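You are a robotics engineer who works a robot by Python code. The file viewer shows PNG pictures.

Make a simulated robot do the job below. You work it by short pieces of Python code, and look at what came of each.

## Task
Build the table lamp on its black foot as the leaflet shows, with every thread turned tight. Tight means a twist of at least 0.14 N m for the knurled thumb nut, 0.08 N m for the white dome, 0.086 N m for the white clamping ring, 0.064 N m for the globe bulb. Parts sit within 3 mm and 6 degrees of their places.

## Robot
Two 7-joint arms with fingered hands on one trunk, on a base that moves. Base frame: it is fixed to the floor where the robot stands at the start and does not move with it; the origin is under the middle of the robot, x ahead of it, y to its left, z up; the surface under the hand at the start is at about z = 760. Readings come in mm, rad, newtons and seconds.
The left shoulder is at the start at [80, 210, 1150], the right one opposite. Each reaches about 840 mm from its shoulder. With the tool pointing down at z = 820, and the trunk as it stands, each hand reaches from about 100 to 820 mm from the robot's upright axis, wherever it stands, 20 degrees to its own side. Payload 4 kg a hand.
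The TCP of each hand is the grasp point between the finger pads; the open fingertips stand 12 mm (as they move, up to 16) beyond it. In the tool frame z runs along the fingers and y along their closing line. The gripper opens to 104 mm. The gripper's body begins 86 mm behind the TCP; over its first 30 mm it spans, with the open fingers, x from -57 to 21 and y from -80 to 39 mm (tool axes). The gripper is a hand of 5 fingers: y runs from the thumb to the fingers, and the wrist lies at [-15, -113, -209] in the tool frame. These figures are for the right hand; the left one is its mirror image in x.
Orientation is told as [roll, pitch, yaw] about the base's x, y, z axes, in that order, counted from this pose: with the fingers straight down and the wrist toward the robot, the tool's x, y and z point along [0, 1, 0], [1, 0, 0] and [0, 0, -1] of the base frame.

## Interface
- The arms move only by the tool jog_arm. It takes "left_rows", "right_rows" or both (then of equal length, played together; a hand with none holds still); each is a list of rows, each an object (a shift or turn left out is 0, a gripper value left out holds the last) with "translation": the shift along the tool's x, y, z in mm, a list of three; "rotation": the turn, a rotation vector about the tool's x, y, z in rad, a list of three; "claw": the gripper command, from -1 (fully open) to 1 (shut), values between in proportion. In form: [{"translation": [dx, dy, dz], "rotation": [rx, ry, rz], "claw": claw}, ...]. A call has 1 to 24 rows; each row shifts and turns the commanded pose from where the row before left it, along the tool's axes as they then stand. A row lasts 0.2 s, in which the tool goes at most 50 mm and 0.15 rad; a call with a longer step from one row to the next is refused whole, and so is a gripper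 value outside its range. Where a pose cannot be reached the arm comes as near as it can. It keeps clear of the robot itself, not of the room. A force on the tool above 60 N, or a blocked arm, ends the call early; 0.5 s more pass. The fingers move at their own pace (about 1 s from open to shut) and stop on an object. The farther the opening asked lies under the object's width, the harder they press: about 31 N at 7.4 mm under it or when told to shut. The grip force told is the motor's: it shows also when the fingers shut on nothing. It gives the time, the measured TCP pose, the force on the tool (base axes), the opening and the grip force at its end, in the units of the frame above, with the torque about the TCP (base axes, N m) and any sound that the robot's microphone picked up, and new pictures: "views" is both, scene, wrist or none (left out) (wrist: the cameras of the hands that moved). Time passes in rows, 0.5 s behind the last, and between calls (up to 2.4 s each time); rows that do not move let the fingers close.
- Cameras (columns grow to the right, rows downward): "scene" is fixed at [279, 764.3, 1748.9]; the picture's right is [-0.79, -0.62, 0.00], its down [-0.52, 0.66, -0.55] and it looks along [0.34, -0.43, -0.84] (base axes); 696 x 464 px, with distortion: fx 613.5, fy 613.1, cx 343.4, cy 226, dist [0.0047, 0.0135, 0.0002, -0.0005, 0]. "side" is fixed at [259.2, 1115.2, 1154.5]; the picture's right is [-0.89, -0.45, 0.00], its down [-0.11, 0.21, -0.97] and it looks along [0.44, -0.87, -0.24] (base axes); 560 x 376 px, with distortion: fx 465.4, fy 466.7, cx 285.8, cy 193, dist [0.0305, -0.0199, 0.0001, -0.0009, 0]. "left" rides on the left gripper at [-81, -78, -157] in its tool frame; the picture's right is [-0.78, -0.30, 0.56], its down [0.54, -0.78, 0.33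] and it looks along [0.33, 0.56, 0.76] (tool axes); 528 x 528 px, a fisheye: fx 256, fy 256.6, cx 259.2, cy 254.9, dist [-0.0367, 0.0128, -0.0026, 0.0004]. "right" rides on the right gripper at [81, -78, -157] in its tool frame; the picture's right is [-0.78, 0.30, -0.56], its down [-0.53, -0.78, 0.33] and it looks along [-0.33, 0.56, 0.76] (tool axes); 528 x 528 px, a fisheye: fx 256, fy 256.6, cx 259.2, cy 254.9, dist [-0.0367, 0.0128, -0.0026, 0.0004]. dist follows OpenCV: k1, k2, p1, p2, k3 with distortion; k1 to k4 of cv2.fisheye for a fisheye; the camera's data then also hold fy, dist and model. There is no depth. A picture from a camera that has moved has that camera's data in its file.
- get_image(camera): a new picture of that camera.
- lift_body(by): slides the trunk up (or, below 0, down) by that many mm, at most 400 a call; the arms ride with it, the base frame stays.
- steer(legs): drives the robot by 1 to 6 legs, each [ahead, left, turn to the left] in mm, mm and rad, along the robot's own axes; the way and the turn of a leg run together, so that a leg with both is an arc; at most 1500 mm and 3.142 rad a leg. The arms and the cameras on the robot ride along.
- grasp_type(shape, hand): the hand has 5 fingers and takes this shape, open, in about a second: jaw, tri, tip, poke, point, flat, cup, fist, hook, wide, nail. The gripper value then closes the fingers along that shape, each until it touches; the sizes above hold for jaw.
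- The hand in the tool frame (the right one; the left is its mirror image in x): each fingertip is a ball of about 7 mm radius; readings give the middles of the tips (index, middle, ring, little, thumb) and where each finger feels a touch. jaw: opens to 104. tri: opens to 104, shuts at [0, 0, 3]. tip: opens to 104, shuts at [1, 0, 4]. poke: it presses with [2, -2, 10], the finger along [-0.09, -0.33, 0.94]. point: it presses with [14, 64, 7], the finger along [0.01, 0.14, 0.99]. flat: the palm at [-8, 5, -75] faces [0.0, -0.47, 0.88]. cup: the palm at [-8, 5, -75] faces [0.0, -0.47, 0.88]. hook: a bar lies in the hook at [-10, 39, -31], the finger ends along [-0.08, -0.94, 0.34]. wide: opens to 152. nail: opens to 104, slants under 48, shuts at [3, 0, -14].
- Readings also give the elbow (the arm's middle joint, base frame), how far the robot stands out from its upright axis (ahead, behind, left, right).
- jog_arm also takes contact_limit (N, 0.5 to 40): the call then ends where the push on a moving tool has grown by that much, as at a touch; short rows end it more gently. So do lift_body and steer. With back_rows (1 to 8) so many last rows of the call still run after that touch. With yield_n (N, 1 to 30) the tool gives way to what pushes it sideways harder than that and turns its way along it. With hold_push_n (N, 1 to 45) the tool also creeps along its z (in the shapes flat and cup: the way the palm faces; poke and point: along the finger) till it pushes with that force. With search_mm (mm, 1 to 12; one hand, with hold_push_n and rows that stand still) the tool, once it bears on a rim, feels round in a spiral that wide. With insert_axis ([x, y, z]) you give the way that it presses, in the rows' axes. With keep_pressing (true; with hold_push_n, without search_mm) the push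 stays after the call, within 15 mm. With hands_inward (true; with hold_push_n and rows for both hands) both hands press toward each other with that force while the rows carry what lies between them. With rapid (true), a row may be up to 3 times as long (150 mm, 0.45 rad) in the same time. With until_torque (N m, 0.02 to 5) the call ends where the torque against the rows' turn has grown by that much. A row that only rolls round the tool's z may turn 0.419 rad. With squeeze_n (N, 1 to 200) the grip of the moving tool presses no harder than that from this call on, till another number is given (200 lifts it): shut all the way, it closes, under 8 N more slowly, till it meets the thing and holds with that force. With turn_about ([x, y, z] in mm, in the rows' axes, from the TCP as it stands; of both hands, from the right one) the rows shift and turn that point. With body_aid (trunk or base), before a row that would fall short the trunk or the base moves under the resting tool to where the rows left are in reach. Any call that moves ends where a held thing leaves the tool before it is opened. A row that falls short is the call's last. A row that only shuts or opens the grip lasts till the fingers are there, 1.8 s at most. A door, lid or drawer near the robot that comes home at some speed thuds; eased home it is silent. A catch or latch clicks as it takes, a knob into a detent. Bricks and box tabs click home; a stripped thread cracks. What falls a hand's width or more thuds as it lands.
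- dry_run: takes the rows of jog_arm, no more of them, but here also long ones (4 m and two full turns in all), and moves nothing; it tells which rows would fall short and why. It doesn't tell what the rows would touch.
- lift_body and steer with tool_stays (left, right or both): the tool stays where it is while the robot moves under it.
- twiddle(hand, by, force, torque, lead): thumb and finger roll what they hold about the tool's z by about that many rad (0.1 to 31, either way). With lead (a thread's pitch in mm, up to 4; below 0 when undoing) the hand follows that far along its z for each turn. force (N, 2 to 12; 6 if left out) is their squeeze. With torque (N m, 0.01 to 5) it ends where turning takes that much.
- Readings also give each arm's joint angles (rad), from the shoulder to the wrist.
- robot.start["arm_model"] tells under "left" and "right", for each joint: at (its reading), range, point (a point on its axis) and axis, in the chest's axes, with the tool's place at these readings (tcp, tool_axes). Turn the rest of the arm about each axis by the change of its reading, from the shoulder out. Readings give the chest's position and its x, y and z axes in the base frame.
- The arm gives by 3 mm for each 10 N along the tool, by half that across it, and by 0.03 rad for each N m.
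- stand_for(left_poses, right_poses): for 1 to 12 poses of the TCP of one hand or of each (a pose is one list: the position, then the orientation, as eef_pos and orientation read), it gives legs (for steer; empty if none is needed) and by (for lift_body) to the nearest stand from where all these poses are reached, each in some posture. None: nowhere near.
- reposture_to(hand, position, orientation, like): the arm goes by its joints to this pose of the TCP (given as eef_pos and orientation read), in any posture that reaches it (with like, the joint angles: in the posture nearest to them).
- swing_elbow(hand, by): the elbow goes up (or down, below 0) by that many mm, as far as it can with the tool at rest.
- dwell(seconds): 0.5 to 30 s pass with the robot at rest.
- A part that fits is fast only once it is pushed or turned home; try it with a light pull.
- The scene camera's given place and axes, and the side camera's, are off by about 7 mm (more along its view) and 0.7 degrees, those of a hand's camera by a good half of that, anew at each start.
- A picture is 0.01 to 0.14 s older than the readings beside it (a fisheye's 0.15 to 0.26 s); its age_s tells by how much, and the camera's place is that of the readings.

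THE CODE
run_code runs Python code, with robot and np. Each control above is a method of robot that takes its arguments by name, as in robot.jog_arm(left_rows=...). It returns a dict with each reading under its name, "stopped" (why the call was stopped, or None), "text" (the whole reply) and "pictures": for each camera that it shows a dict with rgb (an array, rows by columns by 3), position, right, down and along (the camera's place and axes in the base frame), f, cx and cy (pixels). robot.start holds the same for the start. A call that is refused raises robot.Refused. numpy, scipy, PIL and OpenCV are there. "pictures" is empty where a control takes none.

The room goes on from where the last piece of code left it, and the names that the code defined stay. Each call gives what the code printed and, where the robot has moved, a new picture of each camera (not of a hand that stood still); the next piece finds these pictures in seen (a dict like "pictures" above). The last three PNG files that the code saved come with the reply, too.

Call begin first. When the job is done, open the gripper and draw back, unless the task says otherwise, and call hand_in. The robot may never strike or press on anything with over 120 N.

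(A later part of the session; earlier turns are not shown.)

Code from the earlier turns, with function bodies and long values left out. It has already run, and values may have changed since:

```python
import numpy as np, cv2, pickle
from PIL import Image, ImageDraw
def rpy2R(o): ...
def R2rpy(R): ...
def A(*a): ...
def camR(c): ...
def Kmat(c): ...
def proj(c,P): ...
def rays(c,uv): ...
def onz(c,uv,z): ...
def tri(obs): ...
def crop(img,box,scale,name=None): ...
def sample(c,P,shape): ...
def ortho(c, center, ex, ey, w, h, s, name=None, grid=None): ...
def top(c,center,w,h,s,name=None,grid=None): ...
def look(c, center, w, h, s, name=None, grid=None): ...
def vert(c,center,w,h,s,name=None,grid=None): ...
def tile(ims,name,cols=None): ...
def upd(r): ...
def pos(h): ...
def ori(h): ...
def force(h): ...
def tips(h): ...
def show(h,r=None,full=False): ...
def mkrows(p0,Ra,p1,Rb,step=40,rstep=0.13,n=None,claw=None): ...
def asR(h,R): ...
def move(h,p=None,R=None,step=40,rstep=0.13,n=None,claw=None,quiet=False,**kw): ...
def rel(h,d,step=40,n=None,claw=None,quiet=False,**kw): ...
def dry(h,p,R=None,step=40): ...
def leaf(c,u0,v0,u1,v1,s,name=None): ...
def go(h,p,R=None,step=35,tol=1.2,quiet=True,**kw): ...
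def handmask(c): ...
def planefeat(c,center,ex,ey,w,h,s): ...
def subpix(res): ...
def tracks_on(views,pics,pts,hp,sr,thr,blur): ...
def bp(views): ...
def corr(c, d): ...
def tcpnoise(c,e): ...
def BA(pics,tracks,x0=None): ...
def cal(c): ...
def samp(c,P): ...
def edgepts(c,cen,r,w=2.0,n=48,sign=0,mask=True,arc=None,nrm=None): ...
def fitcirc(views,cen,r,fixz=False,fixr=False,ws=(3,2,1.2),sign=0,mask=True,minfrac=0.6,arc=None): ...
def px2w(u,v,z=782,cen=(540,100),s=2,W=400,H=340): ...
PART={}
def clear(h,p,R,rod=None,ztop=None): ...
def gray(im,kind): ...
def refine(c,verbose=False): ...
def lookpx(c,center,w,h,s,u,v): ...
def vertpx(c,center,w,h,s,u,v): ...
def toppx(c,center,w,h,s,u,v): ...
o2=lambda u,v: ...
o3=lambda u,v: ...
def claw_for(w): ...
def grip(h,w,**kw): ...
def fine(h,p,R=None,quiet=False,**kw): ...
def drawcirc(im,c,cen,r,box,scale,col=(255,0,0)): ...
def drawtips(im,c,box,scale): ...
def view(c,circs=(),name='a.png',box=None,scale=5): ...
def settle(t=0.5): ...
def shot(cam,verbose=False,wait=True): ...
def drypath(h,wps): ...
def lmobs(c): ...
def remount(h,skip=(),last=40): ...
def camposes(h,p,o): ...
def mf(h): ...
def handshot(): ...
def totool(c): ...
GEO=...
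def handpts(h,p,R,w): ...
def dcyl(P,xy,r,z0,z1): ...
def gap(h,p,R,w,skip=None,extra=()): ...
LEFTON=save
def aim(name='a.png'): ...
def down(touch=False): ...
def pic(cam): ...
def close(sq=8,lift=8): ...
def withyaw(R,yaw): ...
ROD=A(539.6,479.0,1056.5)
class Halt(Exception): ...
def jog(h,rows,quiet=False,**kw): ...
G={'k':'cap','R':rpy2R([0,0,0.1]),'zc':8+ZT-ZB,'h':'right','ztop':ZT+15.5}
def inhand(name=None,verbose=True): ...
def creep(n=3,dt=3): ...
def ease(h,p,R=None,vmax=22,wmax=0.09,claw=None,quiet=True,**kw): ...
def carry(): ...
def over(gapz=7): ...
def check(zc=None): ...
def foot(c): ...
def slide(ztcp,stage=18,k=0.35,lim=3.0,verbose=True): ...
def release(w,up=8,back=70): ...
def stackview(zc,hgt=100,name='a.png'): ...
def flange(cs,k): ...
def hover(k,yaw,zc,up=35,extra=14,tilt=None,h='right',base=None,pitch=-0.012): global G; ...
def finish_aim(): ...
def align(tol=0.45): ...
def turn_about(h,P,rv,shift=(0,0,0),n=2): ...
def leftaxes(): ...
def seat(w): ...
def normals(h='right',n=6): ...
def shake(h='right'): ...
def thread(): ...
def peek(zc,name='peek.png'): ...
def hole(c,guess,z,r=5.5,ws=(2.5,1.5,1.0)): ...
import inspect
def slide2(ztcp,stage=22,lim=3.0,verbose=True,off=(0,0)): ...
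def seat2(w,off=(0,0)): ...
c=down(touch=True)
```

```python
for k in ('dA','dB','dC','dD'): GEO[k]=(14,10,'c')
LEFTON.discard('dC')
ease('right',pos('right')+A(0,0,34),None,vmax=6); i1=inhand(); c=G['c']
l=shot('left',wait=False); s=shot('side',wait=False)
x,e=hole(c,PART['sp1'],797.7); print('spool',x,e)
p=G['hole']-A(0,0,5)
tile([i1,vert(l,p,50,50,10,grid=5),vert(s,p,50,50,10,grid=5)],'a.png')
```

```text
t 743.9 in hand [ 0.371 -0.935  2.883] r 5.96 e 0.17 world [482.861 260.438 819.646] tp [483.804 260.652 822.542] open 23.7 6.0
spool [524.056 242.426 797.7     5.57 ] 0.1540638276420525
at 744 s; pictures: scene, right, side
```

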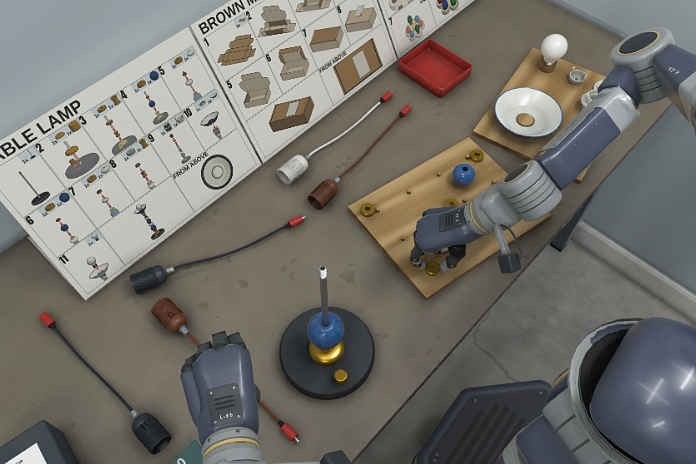

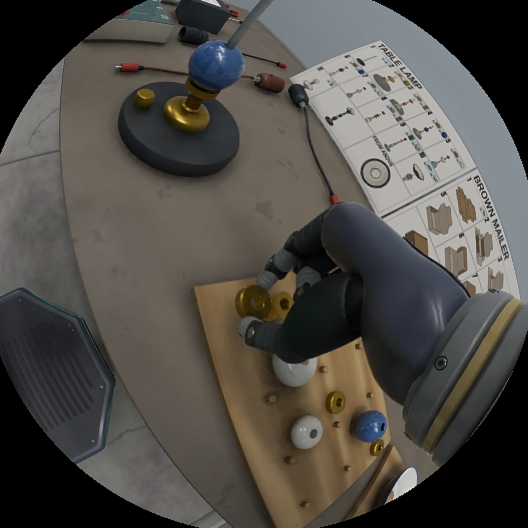

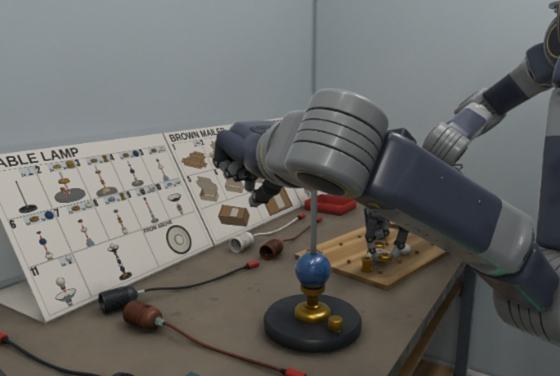

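```python
tile([i1,vert(l,p,50,50,8,grid=5),vert(s,p,50,50,8,grid=5)],'a.png')
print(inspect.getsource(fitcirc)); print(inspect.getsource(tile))
```

```text
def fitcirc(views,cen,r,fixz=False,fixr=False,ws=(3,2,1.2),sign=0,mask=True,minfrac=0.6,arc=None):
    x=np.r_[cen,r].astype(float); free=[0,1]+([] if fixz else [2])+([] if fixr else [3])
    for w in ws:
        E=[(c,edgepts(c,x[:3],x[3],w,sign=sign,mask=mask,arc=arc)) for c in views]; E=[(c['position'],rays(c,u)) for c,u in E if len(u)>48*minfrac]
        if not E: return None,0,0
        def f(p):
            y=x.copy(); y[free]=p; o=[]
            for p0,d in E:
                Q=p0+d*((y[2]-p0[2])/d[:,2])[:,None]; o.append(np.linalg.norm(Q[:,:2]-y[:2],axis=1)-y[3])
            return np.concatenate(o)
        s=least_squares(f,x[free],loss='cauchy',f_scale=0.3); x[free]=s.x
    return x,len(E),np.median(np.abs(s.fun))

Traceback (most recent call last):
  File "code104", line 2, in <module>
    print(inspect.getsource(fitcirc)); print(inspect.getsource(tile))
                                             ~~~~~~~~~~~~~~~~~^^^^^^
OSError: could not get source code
at 744 s; pictures: none, as the robot has not moved
```

```python
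import os
im=Image.open('a.png'); print(im.size, os.path.getsize('a.png'))
tile([i1,vert(l,p,50,50,8,grid=5),vert(s,p,50,50,8,grid=5)],'c.png'); print(Image.open('c.png').size)
```

```text
(2172, 724) 461186
(2172, 724)
at 744 s; pictures: none, as the robot has not moved
```

```python
_oldtile=tile
def tile(ims,name,cols=None,**kw):
    ims=[Image.fromarray(np.asarray(i).astype(np.uint8)) if not isinstance(i,Image.Image) else i.convert('RGB') for i in ims]
    cols=cols or len(ims); rows=[ims[i:i+cols] for i in range(0,len(ims),cols)]
    W=max(sum(i.width+4 for i in r) for r in rows); H=sum(max(i.height for i in r)+4 for r in rows)
    o=Image.new('RGB',(W,H)); y=0
    for r in rows:
        x=0
        for i in r: o.paste(i,(x,y)); x+=i.width+4
        y+=max(i.height for i in r)+4
    s=min(1,1950/W,1950/H)
    if s<1: o=o.resize((int(W*s),int(H*s)),Image.LANCZOS)
    o.save(name); return o
tile([i1,vert(l,p,50,50,10,grid=5),vert(s,p,50,50,10,grid=5)],'a.png');
```

```text
at 744 s; pictures: a.png
```

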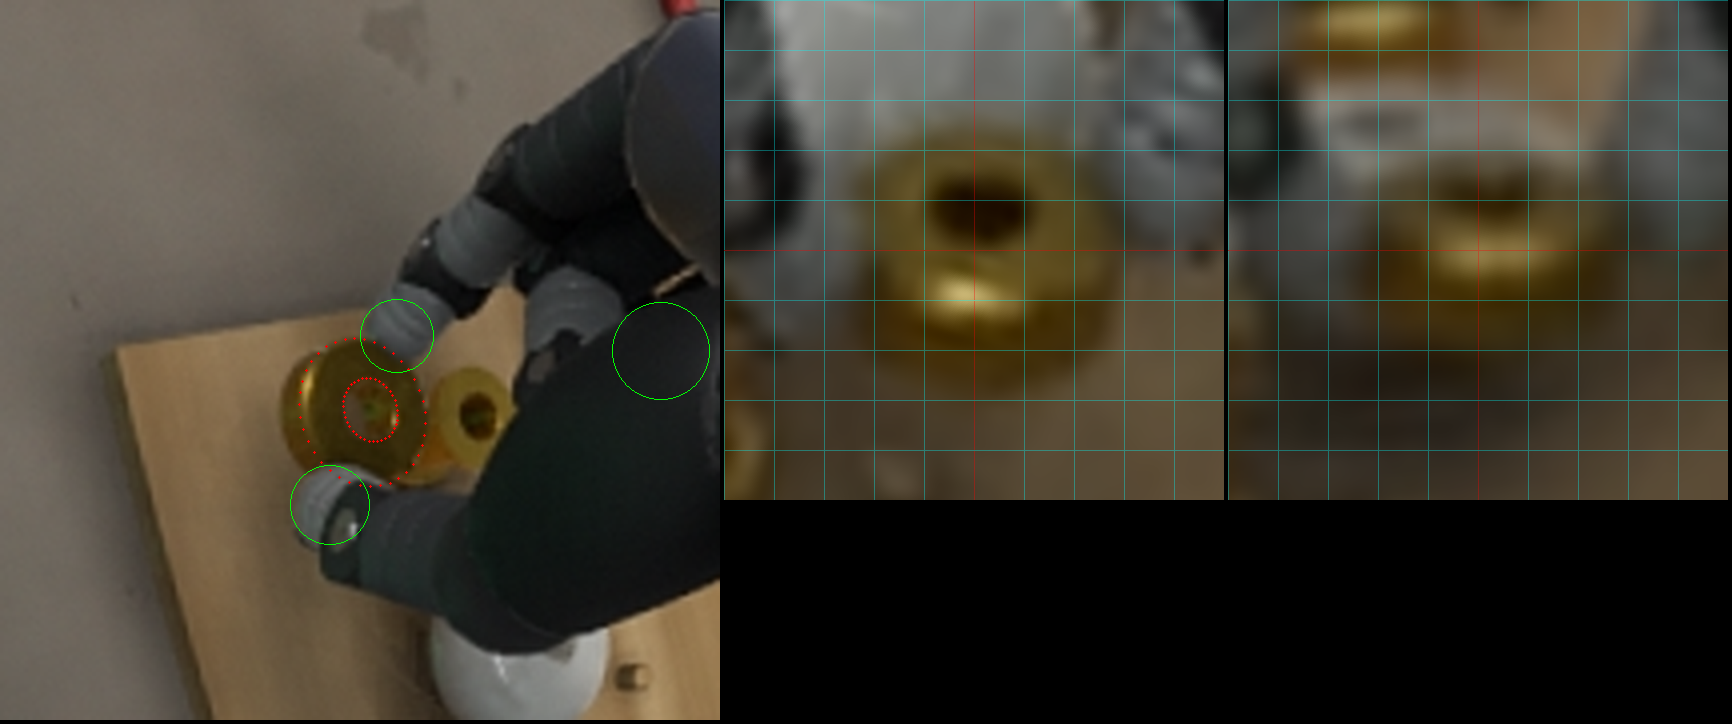

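```python
PART['sp1'][:2]=(523.9,242.45); ZP=797.9
def onped(k):
    h='right'; d=A(*PART['sp1'][:2],ZP+10+7)-G['hole']
    ease(h,pos(h)+d,None,vmax=12); inhand()
    d=A(*PART['sp1'][:2],ZP+10+2)-G['hole']; rel(h,d,n=3,quiet=True); i1=inhand()
    d=A(*PART['sp1'][:2],ZP+10)-G['hole']; print('last',d)
    r=rel(h,[d[0],d[1],d[2]-1.5],step=0.6,contact_limit=1.5,quiet=True); i2=inhand(); print(mf(h))
    return i1,i2
i1,i2=onped('dC'); tile([i1,i2],'a.png');
```

```text
t 746.0 in hand [ 0.775 -1.493  2.874] r 5.14 e 0.19 world [523.65  242.541 814.847] tp [525.28  242.741 817.744] open 23.7 5.8
t 747.3 in hand [ 0.773 -1.443  2.875] r 5.12 e 0.23 world [523.814 241.927 810.841] tp [525.405 242.1   813.737] open 23.7 5.4
last [ 0.086  0.523 -2.941]
right t 749.5 pos [526.4, 242.5, 809.7] rpy [-0.002, -0.013, 0.606] F [0.3, -0.5, 0.6] T [-0.03, 0.0, 0.0] open 24.1 grip 5.1 stop stopped in row 8 (right hand): the force on the tool changed by as much as was asked; the commanded pose now lies on the row's line, as far along as the tool got
    {'right_touch': [[-0.3, 11.4, 3.8], None, None, None, [1.1, -15.6, 3.2]], "right joints allow a turn about the tool's z of": [1.571, -0.698], 'stopped in row 8 (right hand)': "the force on the tool changed by as much as was asked; the commanded pose now lies on the row's line, as far along as the tool got"}
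t 750.0 in hand [ 0.144 -0.816  2.885] r 5.06 e 0.2 world [524.263 242.034 807.034] tp [524.979 242.366 809.93 ] open 24.1 6.1
[0.21 0.4  0.61]
at 751 s; pictures: scene, right, side, a.png
```

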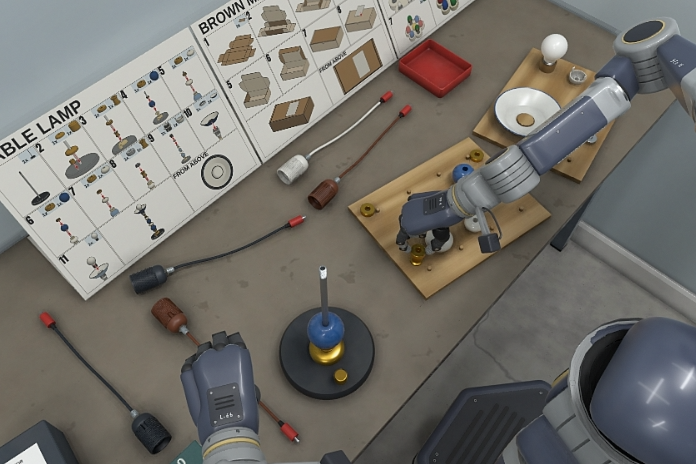

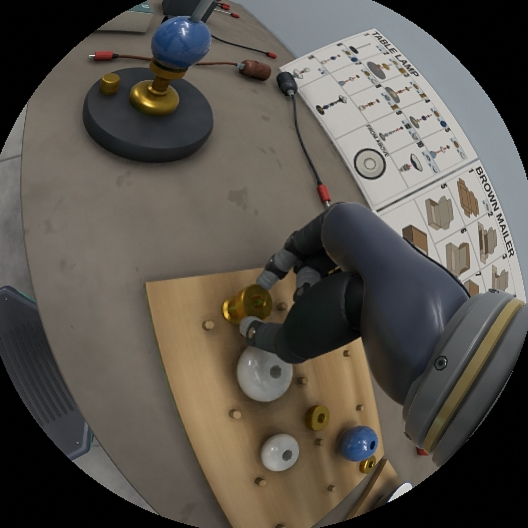

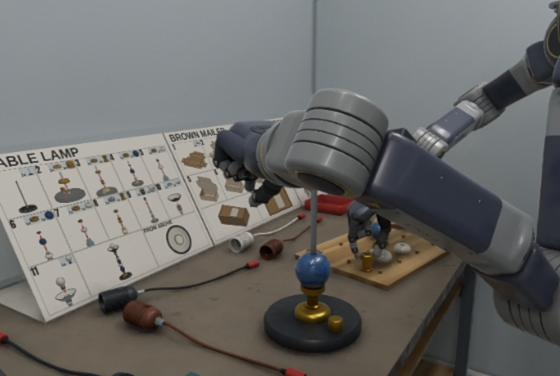

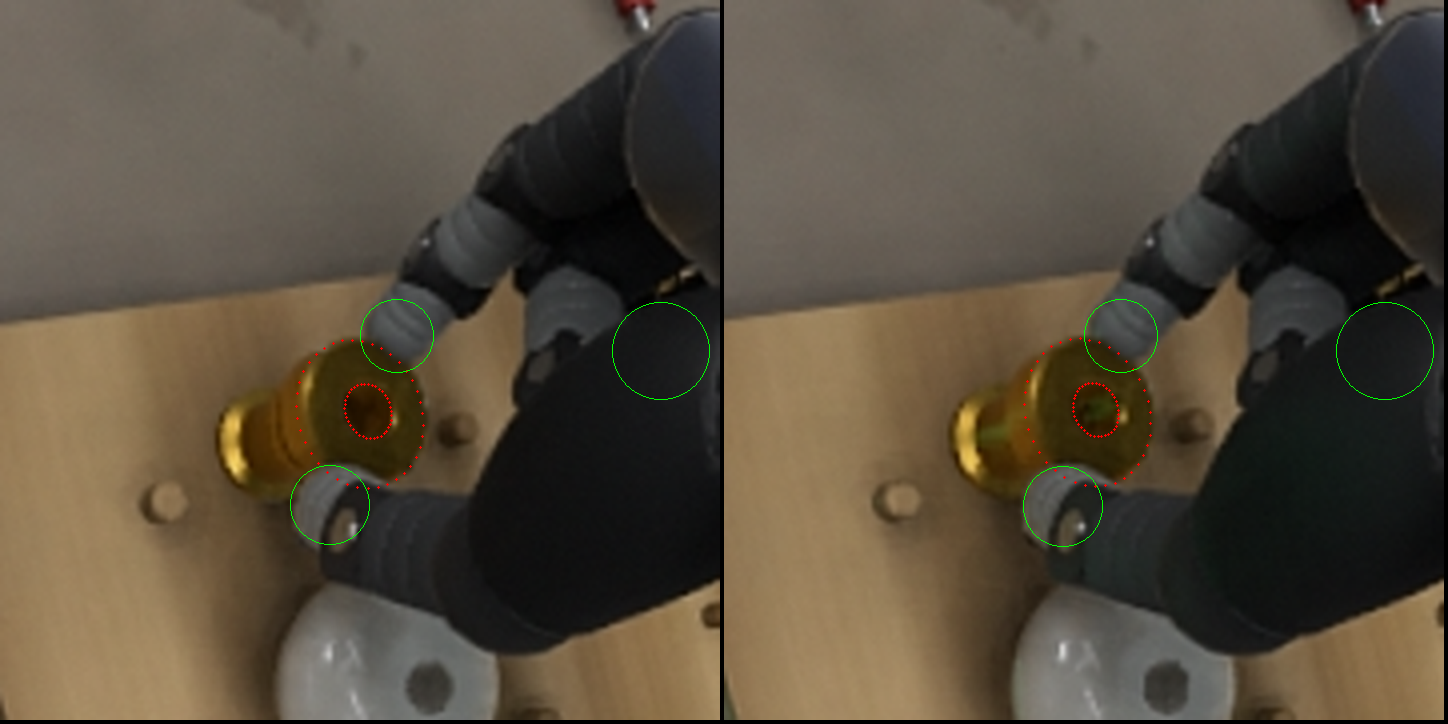

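```python
def regrasp(k,zc=4.7):
    global G
    h='right'; r=grip(h,42,quiet=True); rel(h,[0,0,14],step=4,quiet=True)
    PART[k]=A(PART['sp1'][0],PART['sp1'][1],ZP+10,5.5)
    return hover(k,0.35,zc,up=14,extra=12,base=ZP)
c=regrasp('dC')
l=shot('left',wait=False); p=A(*PART['sp1'][:2],ZP)
tile([Image.open('a.png'),vert(l,p,60,70,10,grid=5)],'a.png');
```

```text
gap (np.float64(7.3), 'sp1')
right t 756.2 pos [524.8, 239.2, 818.8] rpy [0.557, -0.014, 0.343] F [-0.8, -0.1, -0.2] T [-0.01, 0.02, 0.02] open 41.7 grip 0.1 stop None
    {"right joints allow a turn about the tool's z of": [2.793, -5.76]}
elbow [313.4, -161.2, 1091.1] q [1.016, 1.089, -2.121, 1.742, 0.852, -0.347, 0.922]
refine n 83 table 6 e [ 0.864  0.578  0.462 -1.117 -2.679  0.269] sd [0.158 0.247 0.33 ]
hole [523.561 242.437 807.9     5.59 ] 0.1 vs [523.9  242.45 807.9 ] to go [ -0.469   0.133 -13.32 ] rot err [0.002 0.003 0.009]
at 757 s; pictures: scene, right, side, a.png
```

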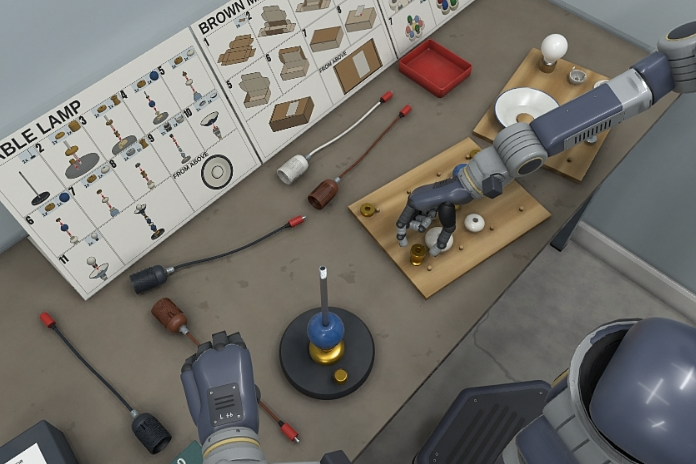

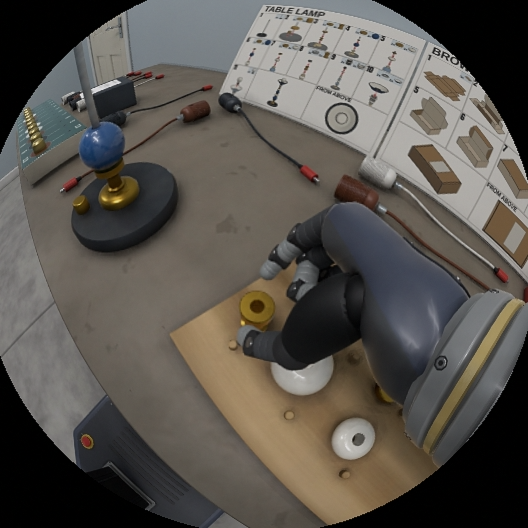

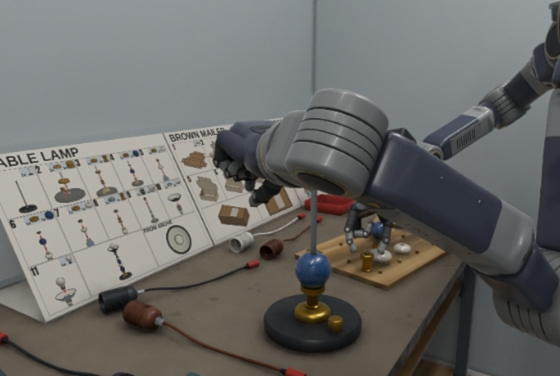

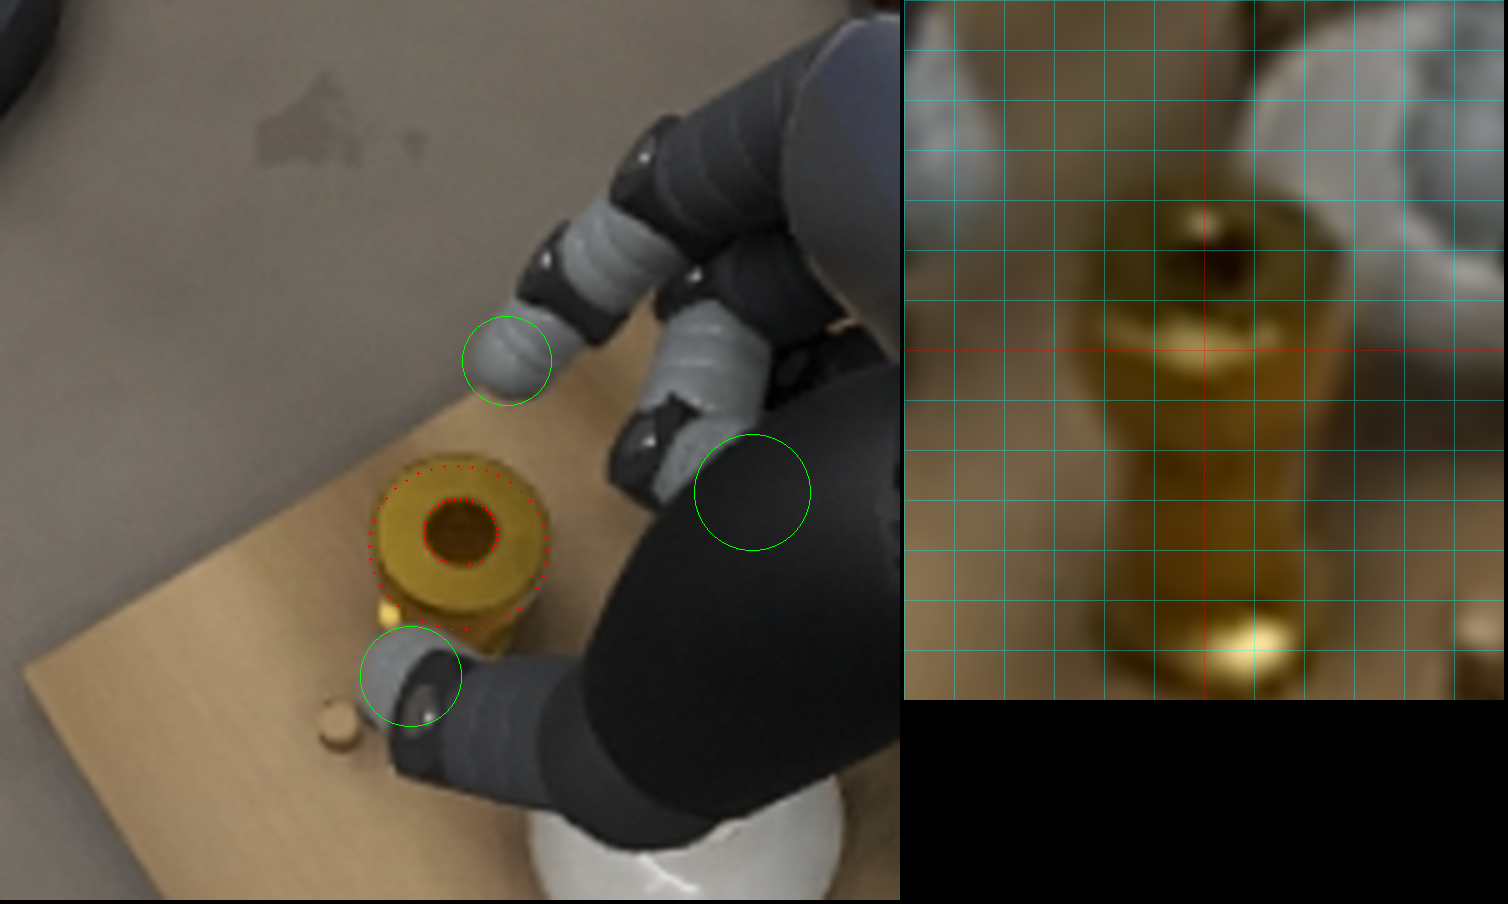

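```python
rel('right',G['d']+A(0,0,0.4),step=3,quiet=True,contact_limit=3); aim(); finish_aim()
close(sq=8,lift=6); normals(n=3); shake(); ims=creep(1,2)
```

```text
refine n 75 table 5 e [ 0.936  1.238  0.313  0.214 -1.561 -0.503] sd [0.16  0.249 0.326]
hole [523.715 242.471 807.9     5.641] 0.1 vs [523.9  242.45 807.9 ] to go [-0.009 -1.526 -1.206] rot err [0.002 0.003 0.009]
refine n 76 table 6 e [-0.081  0.867 -0.287 -1.513 -1.365  0.44 ] sd [0.156 0.244 0.313]
hole [523.667 242.37  807.9     5.565] 0.1 vs [523.9  242.45 807.9 ] to go [-0.147  0.267  0.312] rot err [0.002 0.003 0.009]
right t 761.2 pos [525.5, 241.2, 805.3] rpy [0.557, -0.011, 0.342] F [-0.3, -0.6, 1.0] T [0.0, 0.01, 0.0] open 24.8 grip 7.8 stop None
    {'left_mean force': [0.13, 0.11, 0.03], 'right_mean force': [-0.08, 0.01, 0.0], 'right_touch': [[0.1, 13.2, 4.3], None, None, None, [0.6, -15.2, 3.6]], "right joints allow a turn about the tool's z of": [2.793, -5.76]}
closed: hole local [ 3.477 -0.889 -1.953] [523.199 242.883 807.9     5.664] [-0.02 -0.2   0.15] 7.5
lifted [524.9 240.3 811.4] [ 0.11 -0.39 -0.25] 24.1 7.8 [[0.0, 12.8, 3.3], None, None, None, [0.5, -15.0, 2.9]]
t 764.4 in hand [ 3.602 -0.848 -1.875] r 5.66 e 0.11 world [522.719 242.293 815.   ] tp [524.254 240.645 811.516] open 24.1 8.0
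touch [[-0.2, 13.3, 4.0], [0.0, -15.4, 3.4]] tips [[0.6, 17.1, 4.2], [-0.9, -20.0, 1.9]] contact minus centre, height [-0.27 -0.72]
    [-0.02, 0.08, -0.22] [[0.1, 13.1, 4.5], None, None, None, [0.2, -15.0, 3.2]]
t 770.0 in hand [ 3.603 -0.707 -1.872] r 5.64 e 0.1 world [522.513 243.986 815.103] tp [523.916 242.287 811.62 ] open 24.1 8.0
at 770 s; pictures: scene, right, side, a.png
```

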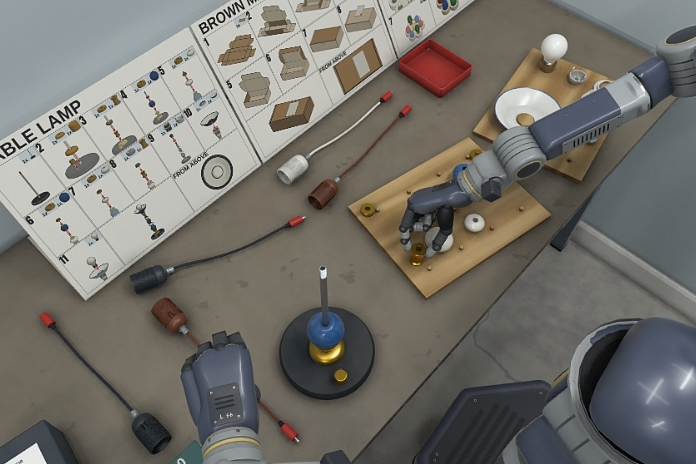

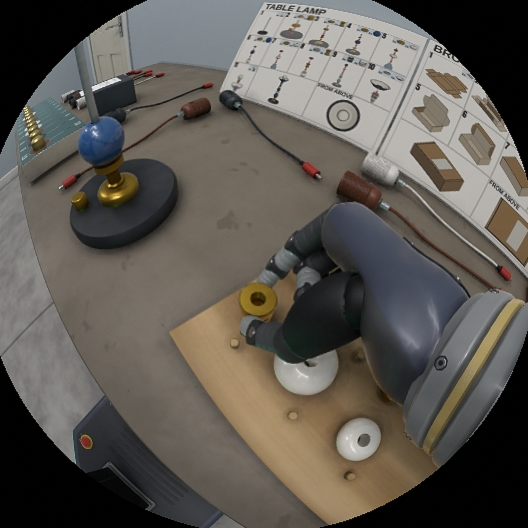

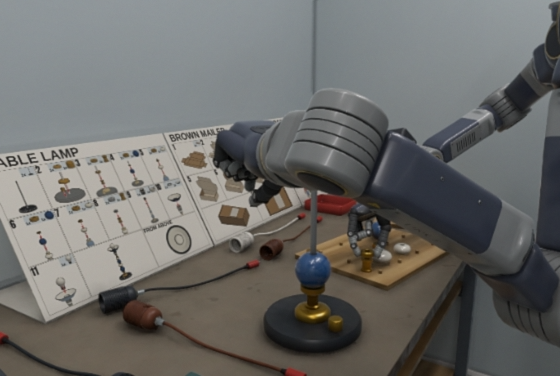

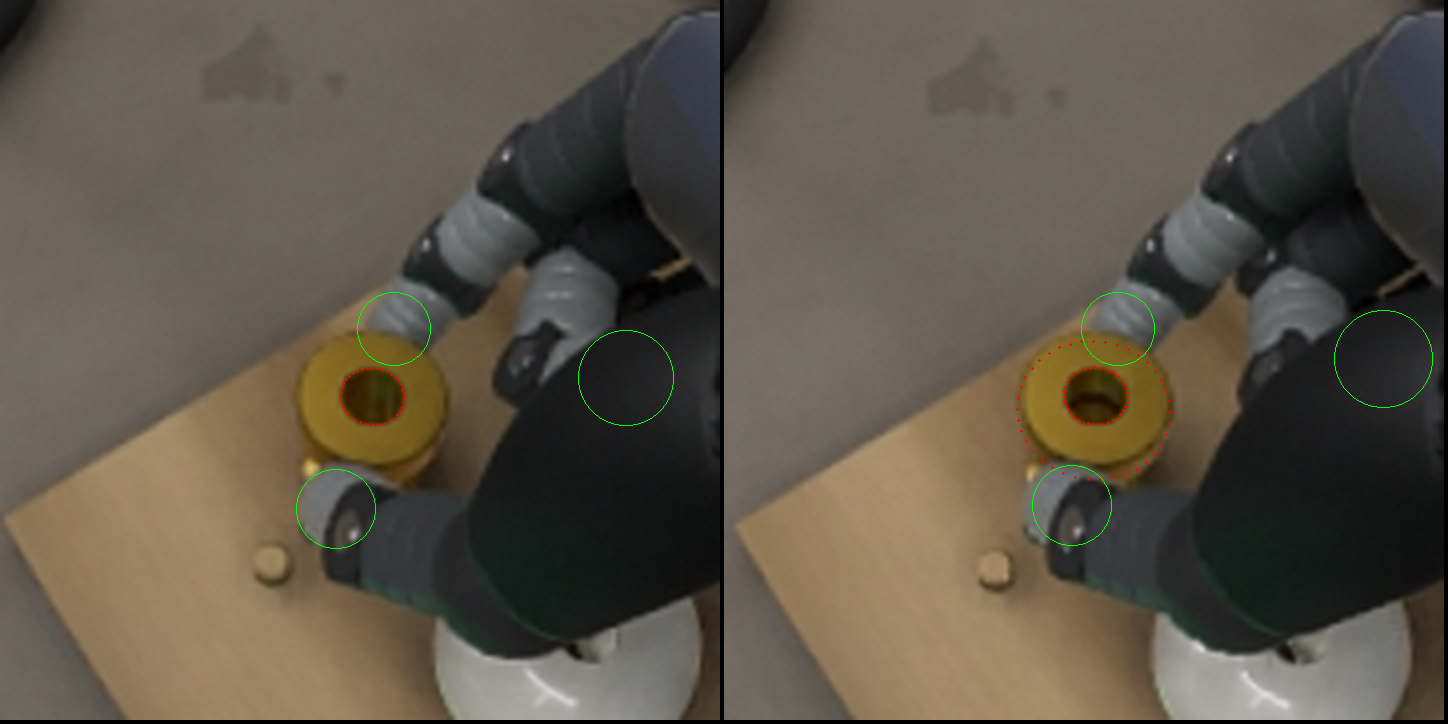

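```python
carry(); d=over(6); align()
```

```text
t 774.8 in hand [ 3.586 -0.803 -1.884] r 5.74 e 0.1 world [587.301 353.022 893.817] tp [588.953 351.559 890.326] open 24.1 8.0
t 779.6 in hand [ 3.573 -0.049 -1.878] r 5.53 e 0.1 world [ 569.296  389.516 1111.077] tp [ 570.272  387.732 1107.59 ] open 22.8 8.0
[449.5, -63.2, 1250.2]
right t 784.1 pos [540.3, 478.7, 1068.0] rpy [0.559, -0.011, 0.45] F [-0.8, -0.1, 0.2] T [-0.03, 0.01, 0.02] open 22.0 grip 8.1 stop None
    {'right_touch': [[0.2, 12.1, 4.4], None, None, None, [-0.8, -15.2, 2.5]], "right joints allow a turn about the tool's z of": [2.269, -2.618]}
[478.7, 15.6, 1247.1]
t 784.6 in hand [ 3.642 -0.867 -1.85 ] r 5.67 e 0.1 world [ 539.015  478.875 1072.271] tp [ 540.742  477.372 1068.779] open 22.0 8.2
rod - bore [  0.585   0.125 -15.771]
grid centre z 1060
foot [539.783 478.986 778.5    79.736] d [ 0.601 -0.032]
t 785.8 in hand [ 3.694 -0.856 -1.817] r 5.66 e 0.1 world [ 538.587  478.812 1072.653] tp [ 540.332  477.25  1069.161] open 22.0 8.0
rod - bore [  1.013   0.188 -16.153]
grid centre z 1065
foot [539.342 478.977 778.5    79.491] d [0.809 0.026]
t 786.9 in hand [ 3.659 -0.85  -1.839] r 5.67 e 0.1 world [ 538.611  479.047 1071.159] tp [ 540.331  477.519 1067.667] open 22.0 8.5
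rod - bore [  0.989  -0.047 -14.659]
grid centre z 1060
foot [539.726 478.697 778.5    79.695] d [ 0.977 -0.348]
t 787.8 in hand [ 3.654 -0.842 -1.842] r 5.71 e 0.12 world [ 539.55   479.239 1070.943] tp [ 541.262  477.71  1067.453] open 22.0 8.0
rod - bore [  0.05   -0.239 -14.443]
grid centre z 1060
at 788 s; pictures: scene, right, side, b.png, a.png
```

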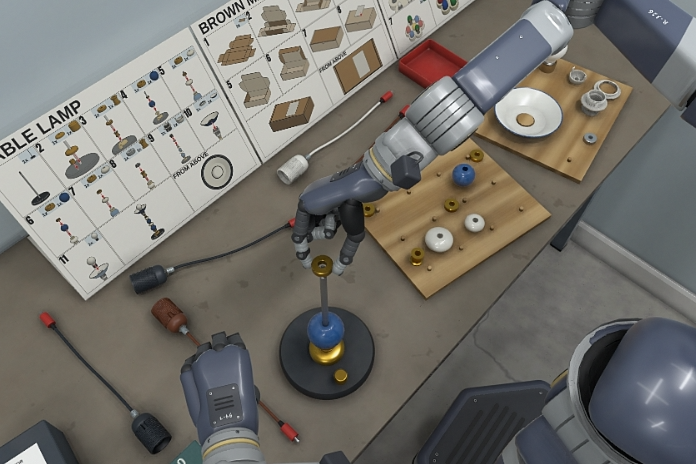

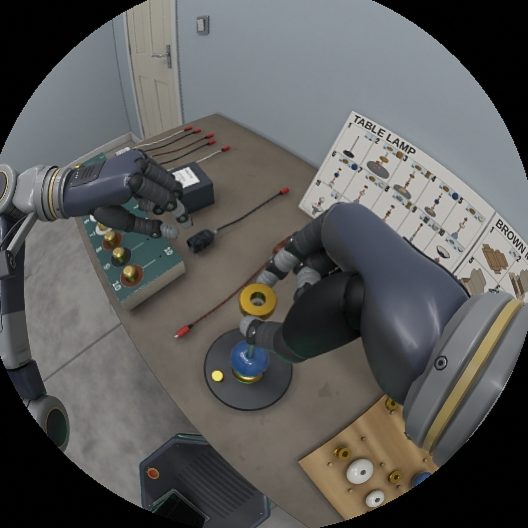

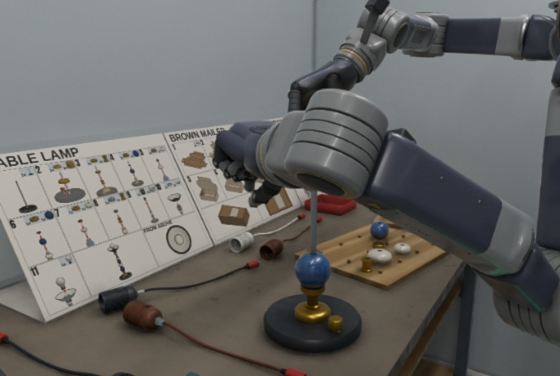

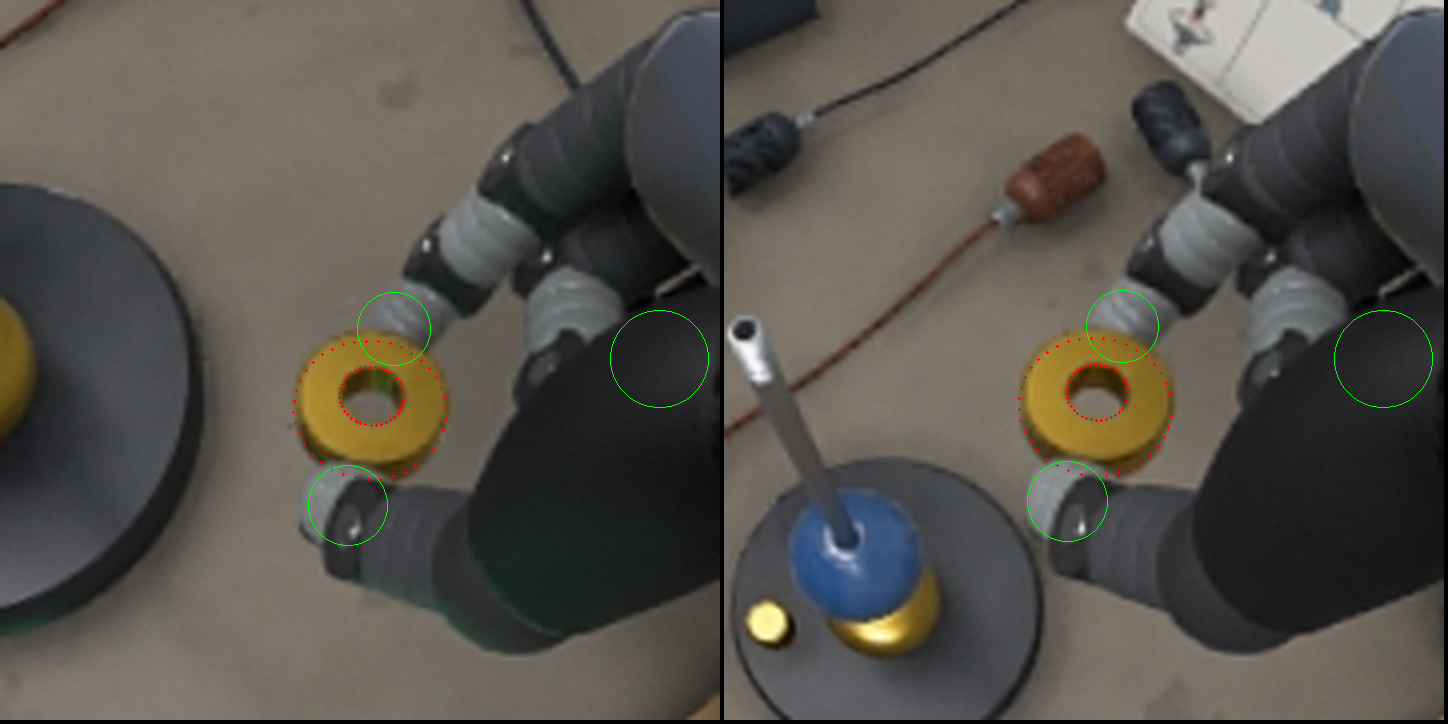

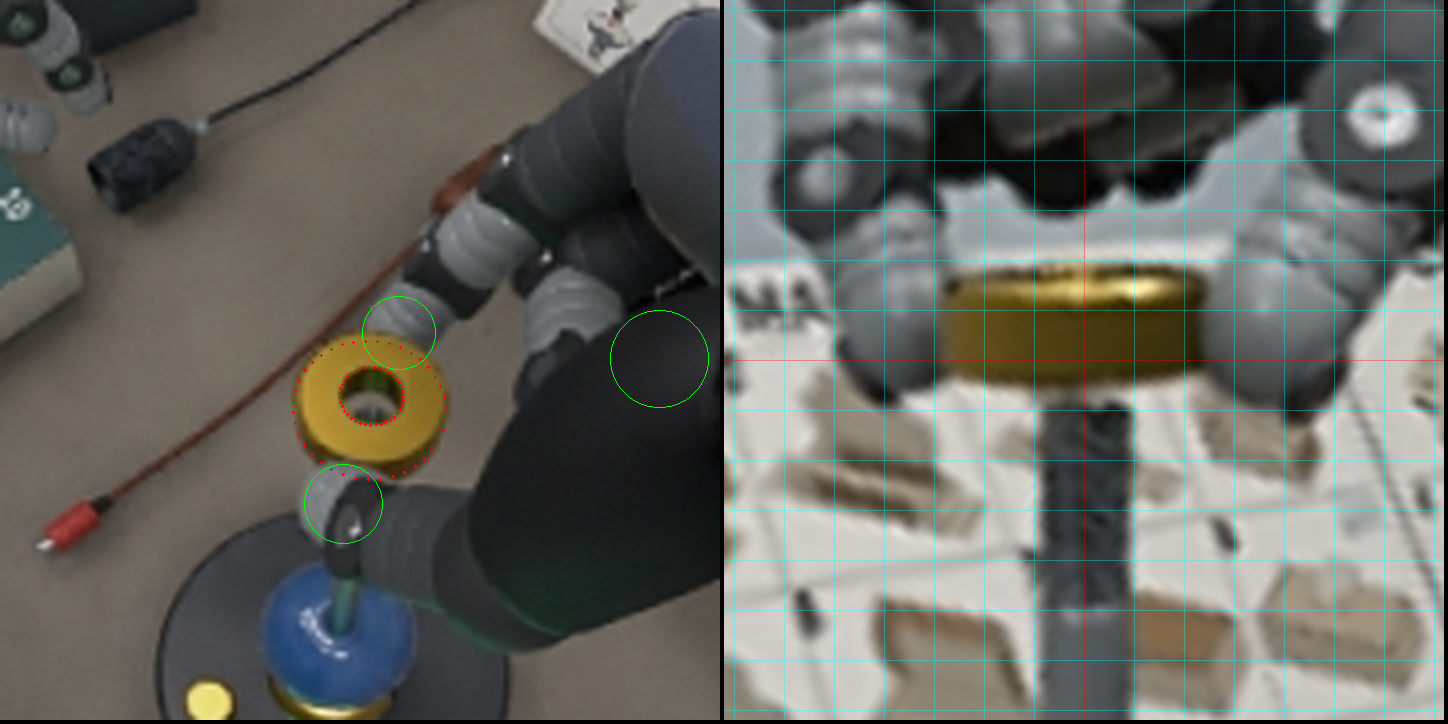

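```python
def lower_hl(dz):
    c=G['c']; ray=G['hole']-c['position']; x=G['hole']+ray*(dz/-ray[2]); G['hl']=c['tR'].T@(x-c['tp']); G['loc']=G['hl'].copy(); G['hole']=x; print('new hole',x,G['hl'])
lower_hl(1.7)
d=ROD-G['hole']; rel('right',[d[0]*0.9,d[1]*0.9,0.5],n=2,quiet=True); check()
```

```text
new hole [ 540.209  479.716 1069.243] [ 2.87  -0.06  -0.317]
t 788.9 in hand [ 2.831 -0.06  -0.342] r 5.74 e 0.1 world [ 539.611  479.512 1069.161] tp [ 540.644  477.548 1067.37 ] open 22.0 8.5
rod - bore [ -0.011  -0.512 -12.661]
grid centre z 1060
at 789 s; pictures: scene, side, a.png
```

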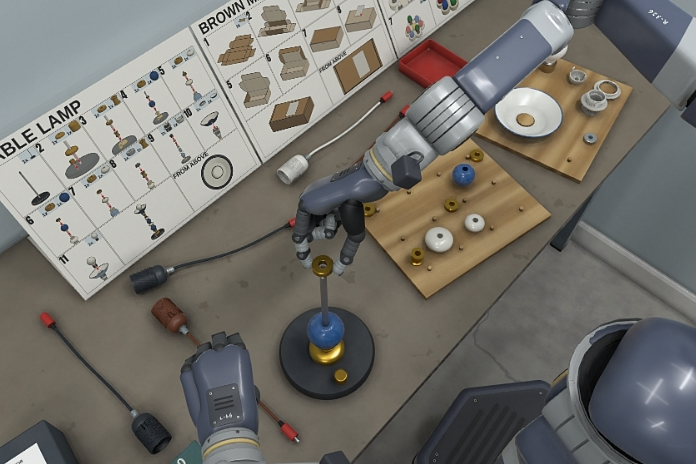

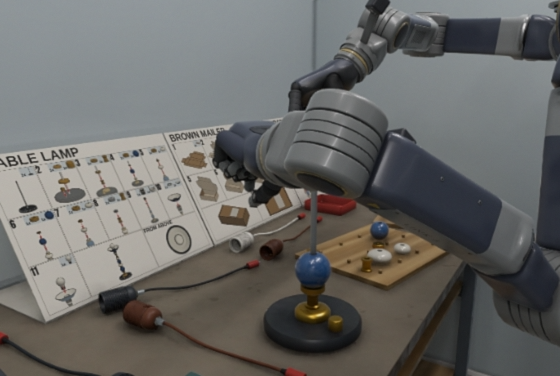

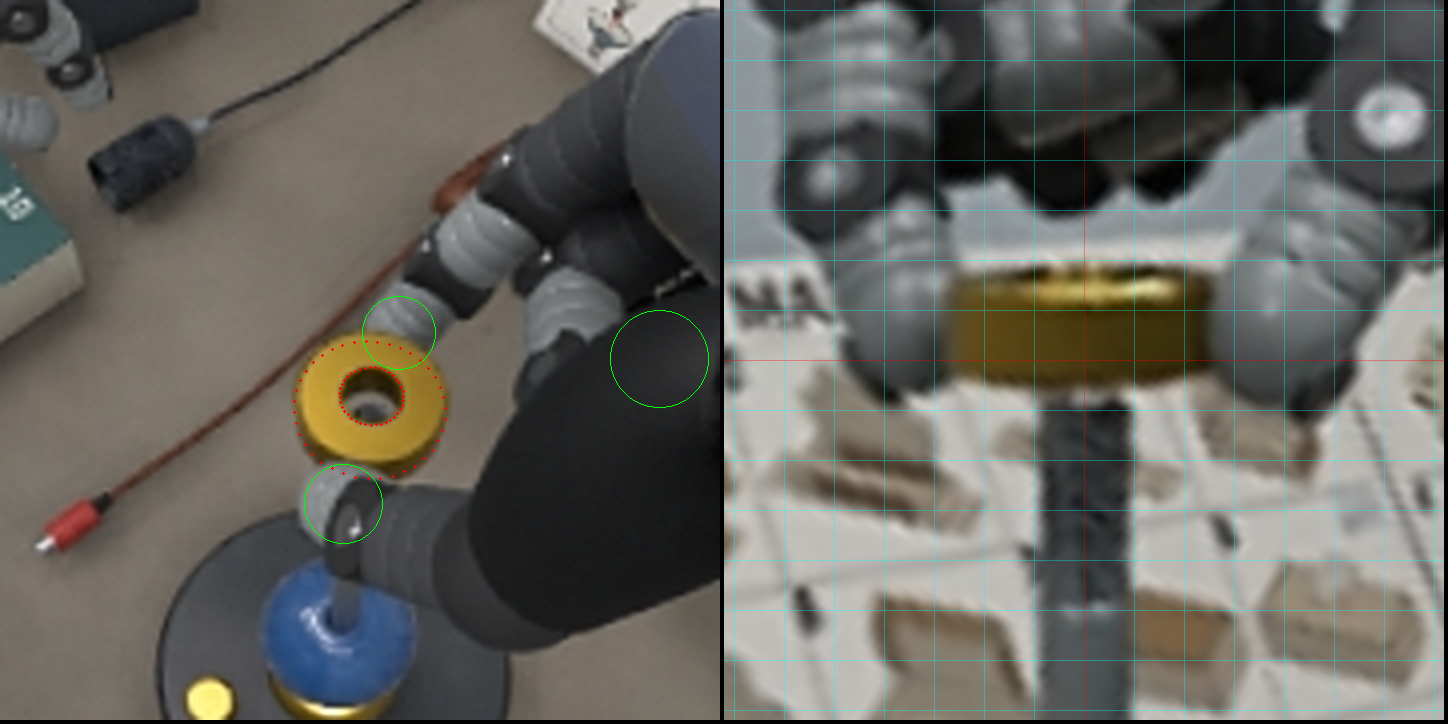

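```python
rel('right',[0,-0.4,0],n=1,quiet=True); went=thread()
G['cl']=G['hl']+G['c']['tR'].T@A(0,0,-5); print(G['cl']); peek(1050)
```

```text
in by 12.5 [ 0.21 -0.08  0.14]
[ 0.218 -0.11   3.921]
tp [ 541.697  477.367 1052.847] F [0.25, 0.19, -0.62] [[-0.2, 12.4, 3.9], None, None, None, [-0.3, -14.9, 2.8]] 22.0
at 794 s; pictures: scene, right, side, peek.png
```

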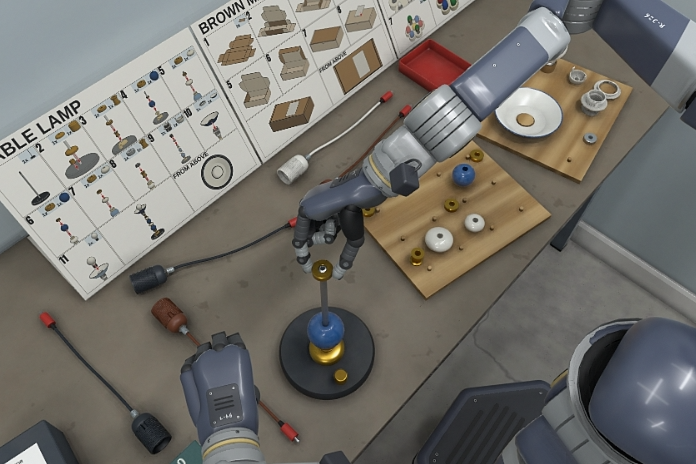

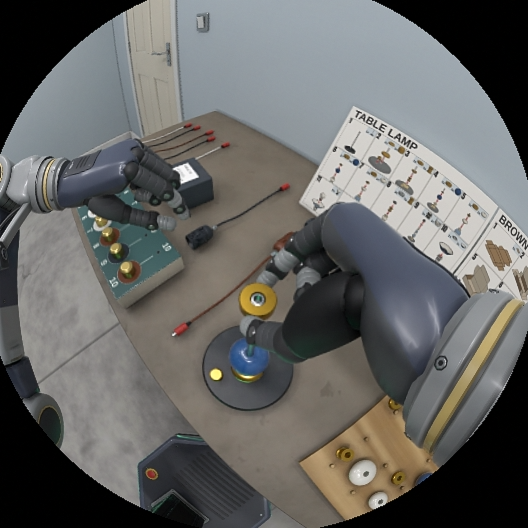

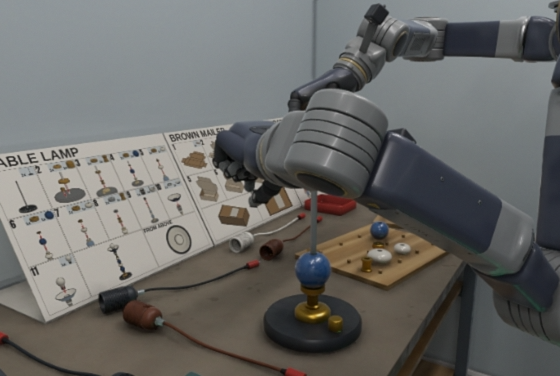

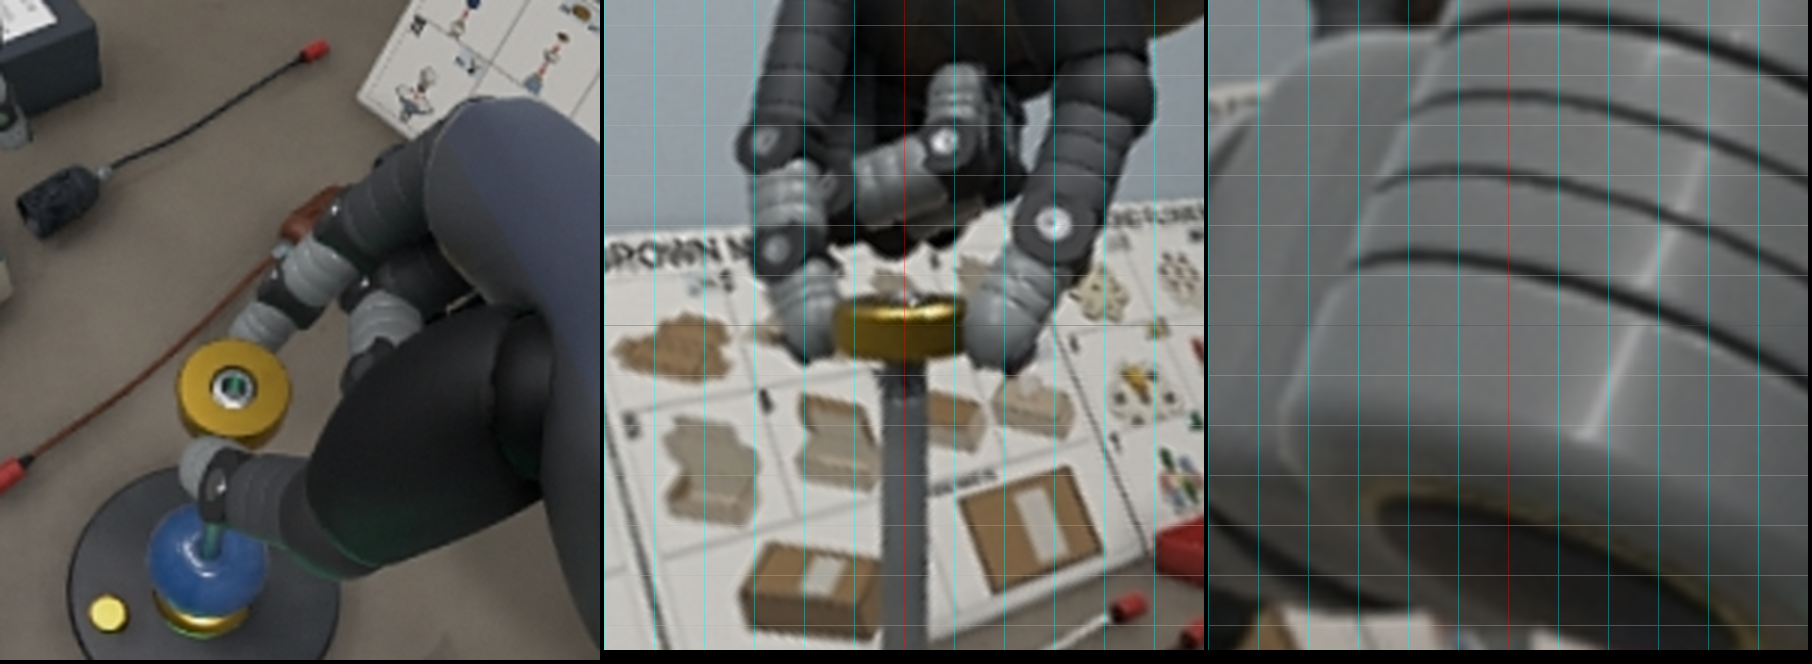

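```python
slide2(990,stage=16); peek(990)
```

```text
[ 541.692  477.375 1052.83 ] err [-1.046 -0.382] -> 1038.0 [ 0.17 -0.25 -0.09]   22.0 8.0
[ 540.726  476.458 1036.964] err [-0.075  0.535] -> 1021.8 [ 0.    0.37 -0.08]   22.0 8.0
[ 541.56   476.76  1021.165] err [-0.912  0.233] -> 1006.5 [ 0.56 -0.11 -0.61]   22.0 8.2
[ 540.508  476.954 1005.906] err [0.143 0.039] -> 990.0 [-0.53 -0.87 -0.77]   22.0 8.2
tp [541.291 478.068 989.364] F [-0.63, -0.79, -0.6] [[-0.4, 12.7, 4.2], None, None, None, [0.3, -15.0, 3.3]] 22.0
at 805 s; pictures: scene, right, side, peek.png
```

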